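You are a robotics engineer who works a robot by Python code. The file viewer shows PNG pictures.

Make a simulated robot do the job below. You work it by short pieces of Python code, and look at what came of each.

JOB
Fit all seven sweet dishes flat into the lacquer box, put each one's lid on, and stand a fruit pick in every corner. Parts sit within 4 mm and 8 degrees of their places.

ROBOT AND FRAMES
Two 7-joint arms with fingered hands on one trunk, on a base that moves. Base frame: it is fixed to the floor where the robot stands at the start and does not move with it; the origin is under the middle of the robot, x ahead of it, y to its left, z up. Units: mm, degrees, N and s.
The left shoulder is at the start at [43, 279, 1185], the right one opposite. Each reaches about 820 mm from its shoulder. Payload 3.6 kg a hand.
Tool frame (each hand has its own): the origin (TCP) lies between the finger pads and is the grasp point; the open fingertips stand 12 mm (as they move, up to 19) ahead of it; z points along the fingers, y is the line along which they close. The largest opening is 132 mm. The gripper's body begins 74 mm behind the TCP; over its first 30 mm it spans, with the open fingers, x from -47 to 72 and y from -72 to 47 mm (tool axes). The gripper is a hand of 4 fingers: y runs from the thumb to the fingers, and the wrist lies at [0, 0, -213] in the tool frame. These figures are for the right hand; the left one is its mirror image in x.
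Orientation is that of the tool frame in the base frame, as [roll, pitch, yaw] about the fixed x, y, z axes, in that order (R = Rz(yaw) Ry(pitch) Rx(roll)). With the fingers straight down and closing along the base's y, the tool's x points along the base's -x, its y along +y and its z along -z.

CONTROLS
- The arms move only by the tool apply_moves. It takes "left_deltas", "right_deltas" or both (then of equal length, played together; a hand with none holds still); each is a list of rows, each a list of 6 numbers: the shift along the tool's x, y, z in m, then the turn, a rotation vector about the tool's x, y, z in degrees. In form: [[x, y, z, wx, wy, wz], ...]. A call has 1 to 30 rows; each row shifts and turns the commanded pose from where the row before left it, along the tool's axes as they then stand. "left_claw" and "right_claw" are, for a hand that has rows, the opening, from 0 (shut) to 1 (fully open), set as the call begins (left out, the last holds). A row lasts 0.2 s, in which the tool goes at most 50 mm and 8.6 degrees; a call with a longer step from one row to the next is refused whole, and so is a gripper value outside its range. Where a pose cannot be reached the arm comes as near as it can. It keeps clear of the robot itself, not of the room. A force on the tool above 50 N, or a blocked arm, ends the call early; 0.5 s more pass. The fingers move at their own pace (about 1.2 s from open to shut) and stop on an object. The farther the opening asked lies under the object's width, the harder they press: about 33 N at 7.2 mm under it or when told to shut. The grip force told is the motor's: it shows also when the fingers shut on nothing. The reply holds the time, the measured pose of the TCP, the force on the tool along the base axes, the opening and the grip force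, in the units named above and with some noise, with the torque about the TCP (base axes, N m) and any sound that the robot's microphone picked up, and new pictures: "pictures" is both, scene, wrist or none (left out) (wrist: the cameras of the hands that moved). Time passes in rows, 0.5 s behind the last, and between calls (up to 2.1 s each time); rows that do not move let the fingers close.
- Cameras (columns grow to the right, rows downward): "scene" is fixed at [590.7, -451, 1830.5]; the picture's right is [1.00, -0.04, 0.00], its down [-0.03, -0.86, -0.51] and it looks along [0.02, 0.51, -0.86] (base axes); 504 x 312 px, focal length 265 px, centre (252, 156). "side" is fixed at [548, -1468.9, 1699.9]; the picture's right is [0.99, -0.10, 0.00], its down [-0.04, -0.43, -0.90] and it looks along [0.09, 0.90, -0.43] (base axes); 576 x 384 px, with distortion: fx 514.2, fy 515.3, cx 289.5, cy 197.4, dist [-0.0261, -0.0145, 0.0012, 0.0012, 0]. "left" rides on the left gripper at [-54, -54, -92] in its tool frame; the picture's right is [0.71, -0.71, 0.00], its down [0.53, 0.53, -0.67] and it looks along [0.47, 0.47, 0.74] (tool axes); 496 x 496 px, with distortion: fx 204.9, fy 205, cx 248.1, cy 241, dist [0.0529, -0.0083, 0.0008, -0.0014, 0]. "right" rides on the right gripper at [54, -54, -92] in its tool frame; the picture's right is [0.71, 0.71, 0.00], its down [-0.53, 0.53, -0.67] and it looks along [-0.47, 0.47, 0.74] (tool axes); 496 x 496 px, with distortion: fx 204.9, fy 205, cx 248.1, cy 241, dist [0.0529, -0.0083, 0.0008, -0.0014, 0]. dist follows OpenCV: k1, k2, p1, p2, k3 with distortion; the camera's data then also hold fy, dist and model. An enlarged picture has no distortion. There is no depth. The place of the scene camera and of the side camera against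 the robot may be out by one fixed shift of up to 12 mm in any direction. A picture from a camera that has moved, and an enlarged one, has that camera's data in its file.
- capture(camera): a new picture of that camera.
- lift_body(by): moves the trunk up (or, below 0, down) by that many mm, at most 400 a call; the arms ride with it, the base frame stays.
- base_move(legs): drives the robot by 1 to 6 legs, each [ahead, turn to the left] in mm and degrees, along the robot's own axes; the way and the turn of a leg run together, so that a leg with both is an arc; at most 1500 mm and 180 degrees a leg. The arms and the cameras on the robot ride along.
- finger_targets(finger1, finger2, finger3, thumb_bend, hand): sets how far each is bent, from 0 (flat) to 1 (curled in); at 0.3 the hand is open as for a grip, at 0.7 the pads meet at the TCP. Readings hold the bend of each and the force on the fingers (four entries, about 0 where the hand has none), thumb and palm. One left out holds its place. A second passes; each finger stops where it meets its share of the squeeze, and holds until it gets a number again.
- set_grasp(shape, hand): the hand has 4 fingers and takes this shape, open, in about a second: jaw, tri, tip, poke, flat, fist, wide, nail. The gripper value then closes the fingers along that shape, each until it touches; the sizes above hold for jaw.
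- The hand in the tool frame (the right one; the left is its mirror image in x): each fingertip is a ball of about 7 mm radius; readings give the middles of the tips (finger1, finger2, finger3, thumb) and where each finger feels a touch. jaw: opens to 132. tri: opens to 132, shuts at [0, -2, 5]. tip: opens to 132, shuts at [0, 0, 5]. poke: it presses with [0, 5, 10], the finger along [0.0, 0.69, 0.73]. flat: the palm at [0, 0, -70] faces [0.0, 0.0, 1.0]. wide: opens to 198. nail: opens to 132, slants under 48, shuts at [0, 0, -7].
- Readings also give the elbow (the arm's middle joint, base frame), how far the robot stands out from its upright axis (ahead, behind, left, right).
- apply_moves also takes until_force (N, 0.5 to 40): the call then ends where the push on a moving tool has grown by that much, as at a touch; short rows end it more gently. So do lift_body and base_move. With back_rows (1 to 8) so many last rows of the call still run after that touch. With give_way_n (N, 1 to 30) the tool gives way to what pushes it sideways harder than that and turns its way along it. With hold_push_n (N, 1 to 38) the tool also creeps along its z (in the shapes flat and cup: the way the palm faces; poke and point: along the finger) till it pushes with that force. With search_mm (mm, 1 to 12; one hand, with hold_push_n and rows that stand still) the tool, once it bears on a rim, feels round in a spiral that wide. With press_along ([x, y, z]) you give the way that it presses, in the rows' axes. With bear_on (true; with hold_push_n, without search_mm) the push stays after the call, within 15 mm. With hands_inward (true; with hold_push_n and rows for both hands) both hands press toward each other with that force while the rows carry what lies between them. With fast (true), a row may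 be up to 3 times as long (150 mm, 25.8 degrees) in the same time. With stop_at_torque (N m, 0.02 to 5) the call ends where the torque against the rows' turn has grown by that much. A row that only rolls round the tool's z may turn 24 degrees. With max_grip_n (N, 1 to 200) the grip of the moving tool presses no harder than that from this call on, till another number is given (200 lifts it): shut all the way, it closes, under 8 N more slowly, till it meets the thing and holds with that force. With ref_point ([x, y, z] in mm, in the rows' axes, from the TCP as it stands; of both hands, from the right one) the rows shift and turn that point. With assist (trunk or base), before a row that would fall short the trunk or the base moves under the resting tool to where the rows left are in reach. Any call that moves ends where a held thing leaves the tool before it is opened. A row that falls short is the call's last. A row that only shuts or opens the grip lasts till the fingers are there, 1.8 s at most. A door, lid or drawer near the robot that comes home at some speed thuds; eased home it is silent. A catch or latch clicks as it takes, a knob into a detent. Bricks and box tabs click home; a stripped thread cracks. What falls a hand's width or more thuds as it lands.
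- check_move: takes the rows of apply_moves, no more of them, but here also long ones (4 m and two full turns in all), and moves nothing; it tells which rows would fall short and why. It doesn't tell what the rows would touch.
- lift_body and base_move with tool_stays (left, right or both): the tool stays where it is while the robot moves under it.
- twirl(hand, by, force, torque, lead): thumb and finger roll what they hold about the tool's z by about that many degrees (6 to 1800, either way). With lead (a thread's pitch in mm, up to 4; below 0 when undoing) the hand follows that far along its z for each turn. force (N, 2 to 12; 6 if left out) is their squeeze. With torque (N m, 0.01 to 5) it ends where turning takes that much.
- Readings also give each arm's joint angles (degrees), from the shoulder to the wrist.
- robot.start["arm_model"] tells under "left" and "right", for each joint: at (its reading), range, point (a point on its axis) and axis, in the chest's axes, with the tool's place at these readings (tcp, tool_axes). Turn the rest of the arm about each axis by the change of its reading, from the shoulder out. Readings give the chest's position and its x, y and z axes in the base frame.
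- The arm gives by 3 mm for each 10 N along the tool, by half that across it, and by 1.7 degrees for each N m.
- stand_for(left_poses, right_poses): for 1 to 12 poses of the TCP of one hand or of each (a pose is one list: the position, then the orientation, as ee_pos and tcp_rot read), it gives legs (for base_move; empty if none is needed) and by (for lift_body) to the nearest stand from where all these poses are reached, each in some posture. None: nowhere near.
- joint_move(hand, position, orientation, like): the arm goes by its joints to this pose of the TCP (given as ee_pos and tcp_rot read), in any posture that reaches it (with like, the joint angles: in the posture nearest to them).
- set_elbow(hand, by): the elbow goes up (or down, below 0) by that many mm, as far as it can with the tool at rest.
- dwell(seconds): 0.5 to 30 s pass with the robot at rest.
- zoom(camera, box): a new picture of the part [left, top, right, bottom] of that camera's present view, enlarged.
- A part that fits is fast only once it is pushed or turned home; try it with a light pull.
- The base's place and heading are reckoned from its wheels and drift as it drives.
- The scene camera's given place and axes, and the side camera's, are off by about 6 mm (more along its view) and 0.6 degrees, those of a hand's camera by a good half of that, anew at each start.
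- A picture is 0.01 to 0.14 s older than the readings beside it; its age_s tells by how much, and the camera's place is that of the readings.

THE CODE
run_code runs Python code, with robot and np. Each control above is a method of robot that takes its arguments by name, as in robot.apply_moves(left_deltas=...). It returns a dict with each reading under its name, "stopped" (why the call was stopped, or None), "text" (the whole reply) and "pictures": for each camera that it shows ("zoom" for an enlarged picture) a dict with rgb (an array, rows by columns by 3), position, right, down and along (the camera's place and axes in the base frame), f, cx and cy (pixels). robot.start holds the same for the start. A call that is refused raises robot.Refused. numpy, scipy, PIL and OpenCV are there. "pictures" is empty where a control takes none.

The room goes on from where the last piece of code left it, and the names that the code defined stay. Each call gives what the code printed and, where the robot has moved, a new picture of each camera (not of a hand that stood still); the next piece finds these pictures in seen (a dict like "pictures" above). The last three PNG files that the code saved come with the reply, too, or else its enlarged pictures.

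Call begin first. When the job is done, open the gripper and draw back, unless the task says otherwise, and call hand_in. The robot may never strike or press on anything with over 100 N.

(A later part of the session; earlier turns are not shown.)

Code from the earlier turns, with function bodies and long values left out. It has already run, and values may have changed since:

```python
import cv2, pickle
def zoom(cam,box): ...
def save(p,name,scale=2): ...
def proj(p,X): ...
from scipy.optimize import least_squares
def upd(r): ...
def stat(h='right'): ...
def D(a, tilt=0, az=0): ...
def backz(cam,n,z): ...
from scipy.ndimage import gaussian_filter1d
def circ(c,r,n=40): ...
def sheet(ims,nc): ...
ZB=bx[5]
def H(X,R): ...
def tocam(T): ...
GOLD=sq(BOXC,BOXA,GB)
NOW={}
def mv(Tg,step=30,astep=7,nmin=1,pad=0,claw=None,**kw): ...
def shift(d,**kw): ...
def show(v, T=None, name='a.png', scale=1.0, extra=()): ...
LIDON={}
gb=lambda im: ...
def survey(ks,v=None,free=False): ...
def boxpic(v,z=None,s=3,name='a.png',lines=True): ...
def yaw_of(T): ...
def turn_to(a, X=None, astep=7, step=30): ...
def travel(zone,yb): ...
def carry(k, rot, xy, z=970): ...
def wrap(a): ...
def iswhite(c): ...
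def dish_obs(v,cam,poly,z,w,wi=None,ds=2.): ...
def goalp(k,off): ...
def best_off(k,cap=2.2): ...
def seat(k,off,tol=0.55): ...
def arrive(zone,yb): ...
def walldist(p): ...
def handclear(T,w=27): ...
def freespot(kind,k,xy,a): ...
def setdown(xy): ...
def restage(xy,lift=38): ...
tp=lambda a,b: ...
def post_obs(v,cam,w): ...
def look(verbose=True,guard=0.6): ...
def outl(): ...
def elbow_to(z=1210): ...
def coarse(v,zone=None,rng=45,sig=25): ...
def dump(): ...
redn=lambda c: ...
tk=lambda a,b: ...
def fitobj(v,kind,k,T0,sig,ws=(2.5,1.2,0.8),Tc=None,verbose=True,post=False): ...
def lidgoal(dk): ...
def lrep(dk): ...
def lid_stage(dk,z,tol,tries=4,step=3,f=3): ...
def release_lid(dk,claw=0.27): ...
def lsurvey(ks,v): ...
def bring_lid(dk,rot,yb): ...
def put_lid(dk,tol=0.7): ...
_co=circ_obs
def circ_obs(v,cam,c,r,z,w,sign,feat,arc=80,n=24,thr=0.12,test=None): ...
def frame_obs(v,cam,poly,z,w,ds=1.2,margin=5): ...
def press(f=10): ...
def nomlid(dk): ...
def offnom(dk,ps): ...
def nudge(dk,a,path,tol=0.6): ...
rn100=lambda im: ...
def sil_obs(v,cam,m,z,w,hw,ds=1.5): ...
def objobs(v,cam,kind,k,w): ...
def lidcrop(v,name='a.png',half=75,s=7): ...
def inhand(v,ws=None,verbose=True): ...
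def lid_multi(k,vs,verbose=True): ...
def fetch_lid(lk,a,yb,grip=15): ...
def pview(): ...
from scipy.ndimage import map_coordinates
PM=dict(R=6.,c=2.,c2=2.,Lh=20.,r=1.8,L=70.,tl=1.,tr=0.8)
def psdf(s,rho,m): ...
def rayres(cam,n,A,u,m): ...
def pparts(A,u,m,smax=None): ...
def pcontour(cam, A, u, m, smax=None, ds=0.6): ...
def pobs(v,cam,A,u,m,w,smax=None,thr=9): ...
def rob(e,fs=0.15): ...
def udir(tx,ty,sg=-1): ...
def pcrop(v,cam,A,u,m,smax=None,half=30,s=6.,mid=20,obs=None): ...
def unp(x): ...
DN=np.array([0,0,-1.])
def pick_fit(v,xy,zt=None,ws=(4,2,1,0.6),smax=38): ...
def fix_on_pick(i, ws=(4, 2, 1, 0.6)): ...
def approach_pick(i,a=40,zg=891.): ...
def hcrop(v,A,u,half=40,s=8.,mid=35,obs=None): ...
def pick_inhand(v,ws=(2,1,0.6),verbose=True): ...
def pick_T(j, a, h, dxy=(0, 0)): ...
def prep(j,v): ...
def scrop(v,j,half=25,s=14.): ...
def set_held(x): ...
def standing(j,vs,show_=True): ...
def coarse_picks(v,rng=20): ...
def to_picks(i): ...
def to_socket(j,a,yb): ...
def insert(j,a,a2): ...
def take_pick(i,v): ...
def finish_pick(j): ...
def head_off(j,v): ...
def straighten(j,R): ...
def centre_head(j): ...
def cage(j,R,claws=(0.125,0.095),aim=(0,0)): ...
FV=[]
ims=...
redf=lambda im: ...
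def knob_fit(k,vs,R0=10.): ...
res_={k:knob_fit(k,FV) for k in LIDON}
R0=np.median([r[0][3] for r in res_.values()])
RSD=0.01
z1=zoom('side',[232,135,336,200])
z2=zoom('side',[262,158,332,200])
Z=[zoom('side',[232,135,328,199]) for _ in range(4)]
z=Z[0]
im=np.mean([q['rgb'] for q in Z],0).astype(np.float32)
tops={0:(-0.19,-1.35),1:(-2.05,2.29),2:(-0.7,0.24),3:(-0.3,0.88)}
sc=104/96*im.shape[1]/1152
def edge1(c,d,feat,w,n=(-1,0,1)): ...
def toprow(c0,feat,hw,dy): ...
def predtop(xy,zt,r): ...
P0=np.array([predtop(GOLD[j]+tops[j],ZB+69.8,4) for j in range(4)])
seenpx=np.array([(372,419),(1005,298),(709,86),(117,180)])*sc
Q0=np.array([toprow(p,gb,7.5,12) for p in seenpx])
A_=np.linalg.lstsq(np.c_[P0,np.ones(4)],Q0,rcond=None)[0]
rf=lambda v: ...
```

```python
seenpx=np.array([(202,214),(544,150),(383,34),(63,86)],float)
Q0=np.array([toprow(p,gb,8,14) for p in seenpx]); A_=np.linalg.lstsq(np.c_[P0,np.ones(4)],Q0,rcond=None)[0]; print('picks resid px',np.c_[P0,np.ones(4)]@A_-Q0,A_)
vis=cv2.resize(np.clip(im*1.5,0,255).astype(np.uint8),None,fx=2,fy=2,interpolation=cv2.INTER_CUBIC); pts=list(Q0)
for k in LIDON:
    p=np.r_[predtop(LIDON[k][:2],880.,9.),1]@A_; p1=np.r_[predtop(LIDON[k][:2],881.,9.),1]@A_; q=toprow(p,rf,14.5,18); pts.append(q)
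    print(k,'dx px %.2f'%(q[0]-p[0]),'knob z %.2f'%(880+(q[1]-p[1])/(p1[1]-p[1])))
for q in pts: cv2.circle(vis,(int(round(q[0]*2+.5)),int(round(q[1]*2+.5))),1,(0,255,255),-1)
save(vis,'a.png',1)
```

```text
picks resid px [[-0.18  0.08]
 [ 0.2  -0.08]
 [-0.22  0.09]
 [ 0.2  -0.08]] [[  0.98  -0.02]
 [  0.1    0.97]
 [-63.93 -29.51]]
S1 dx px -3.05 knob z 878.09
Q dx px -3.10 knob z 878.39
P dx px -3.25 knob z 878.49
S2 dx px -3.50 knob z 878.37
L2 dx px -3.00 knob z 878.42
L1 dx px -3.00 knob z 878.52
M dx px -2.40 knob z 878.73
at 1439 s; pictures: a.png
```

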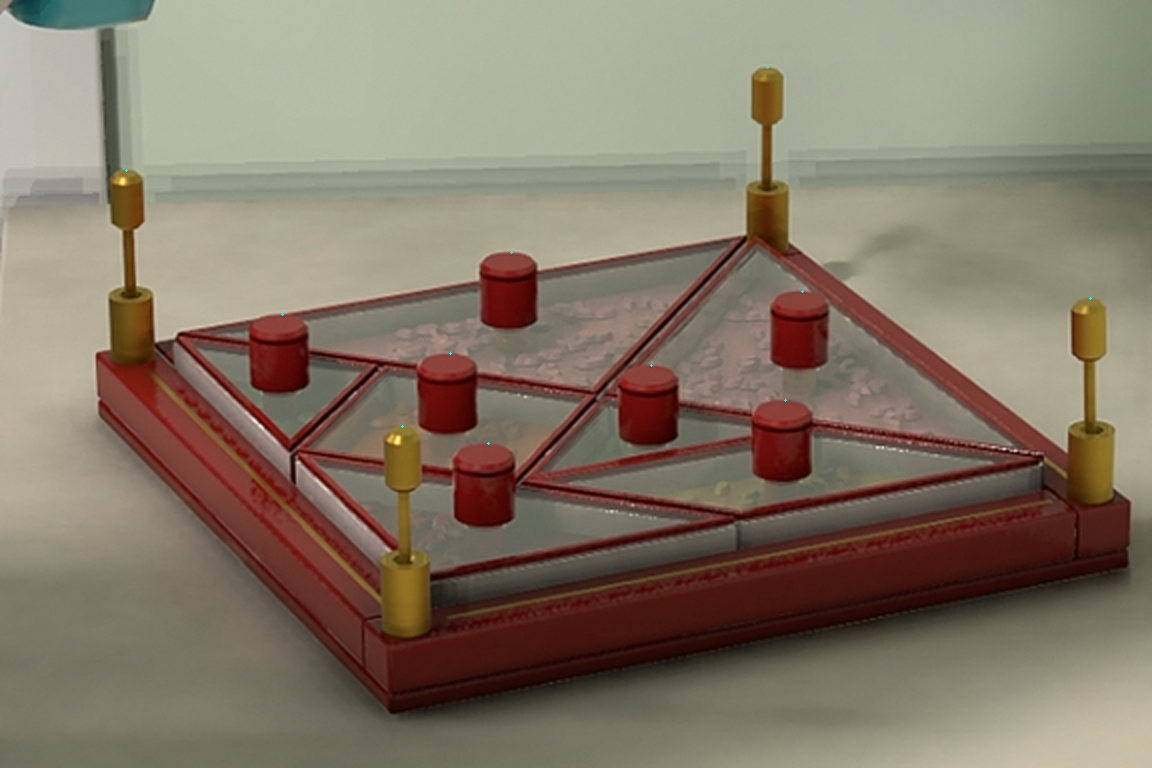

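```python
mv(H([640,470,1120],D(40)),step=20); mv(NOW['T'],claw=1.0,pad=4,max_grip_n=200); upd(robot.dwell(seconds=3.0)); stat()
z1=zoom('side',[232,135,328,199]); save(z1['rgb'],'a.png',2)
z2=zoom('scene',[222,55,318,125]); save(z2['rgb'],'b.png',2)
```

```text
right pos [750.4, 367.1, 1121.0] rot [-179.9, 0.0, -148.9] F [0.4, 0.4, -0.2] T [0.01, 0.03, 0.0] w 130.3 gf 0.1 q [71.0, 84.7, -44.6, 105.4, 104.1, -107.2, -3.2] base [272.4, 61.9, 77.5]
at 1447 s; pictures: scene, right, side, a.png, b.png
```

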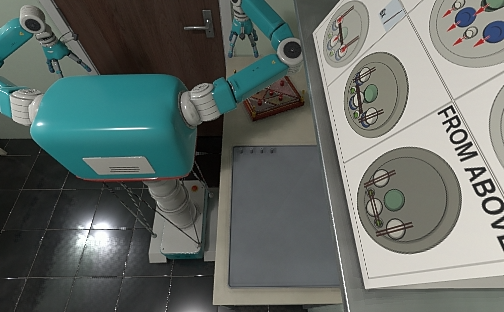

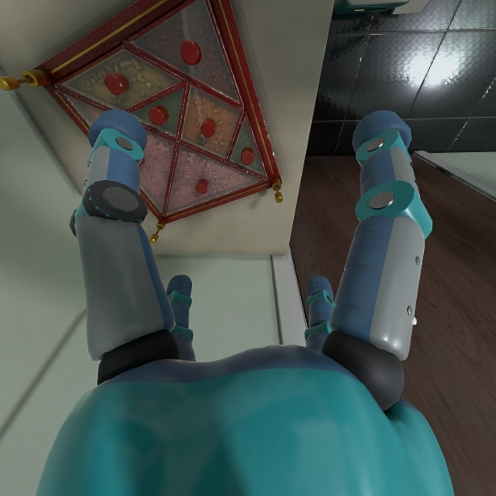

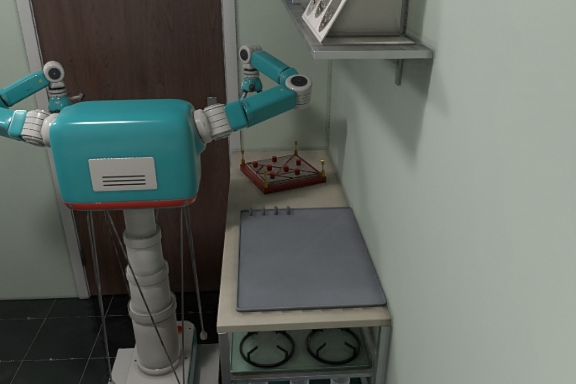

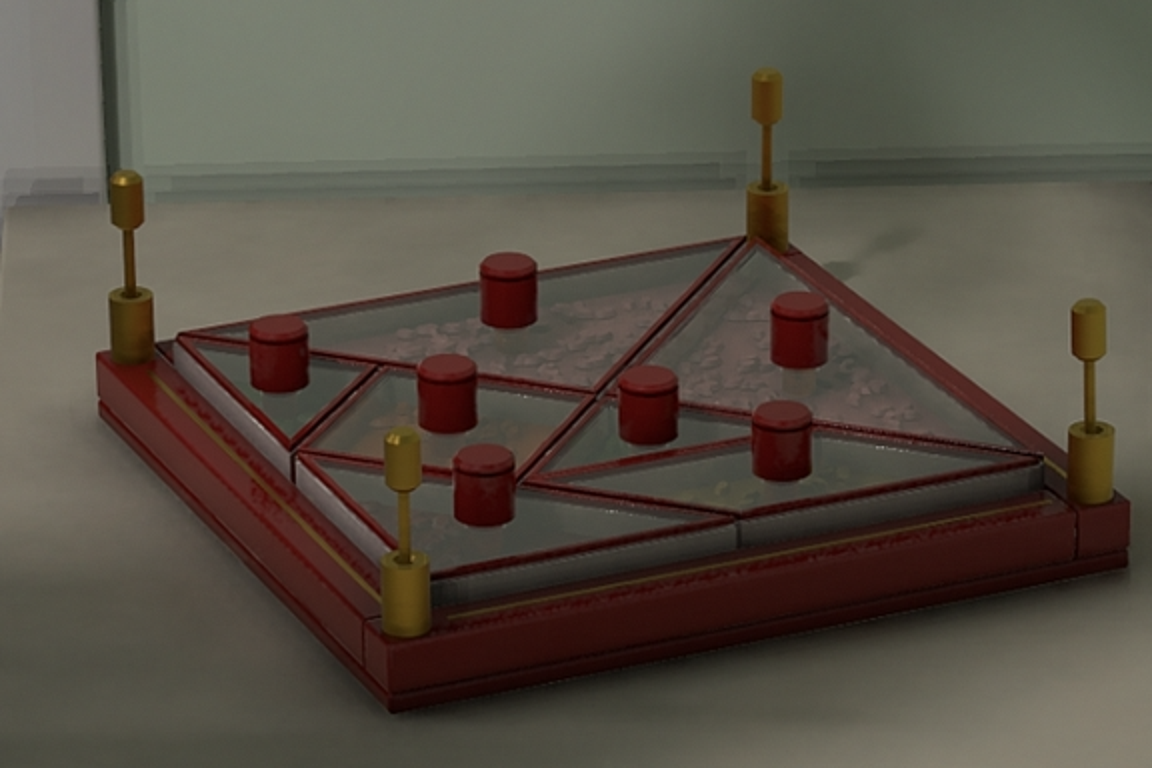

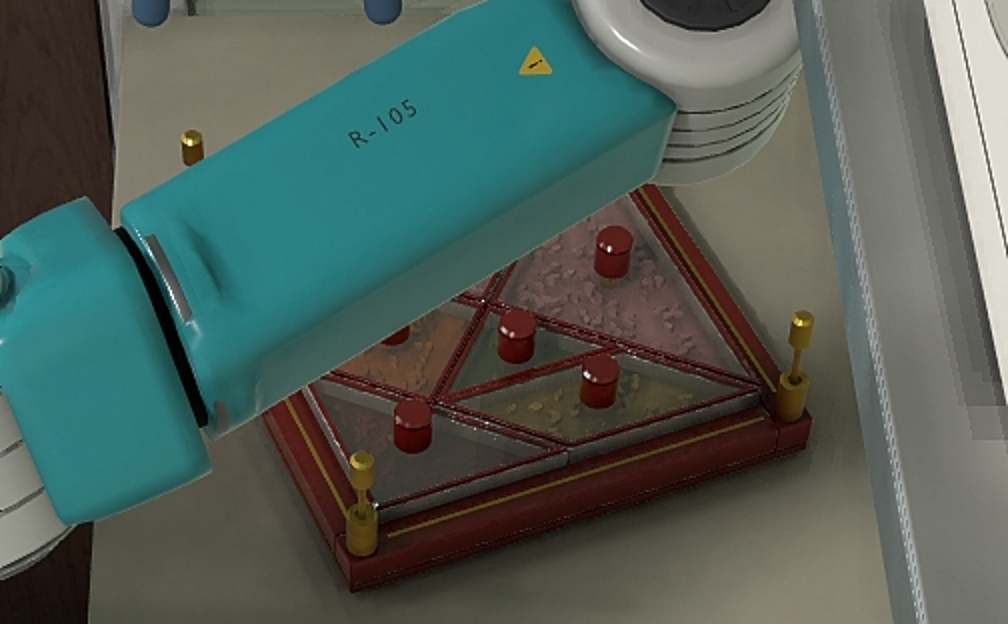

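Request:
hand_in()

```text
Handed in.
```

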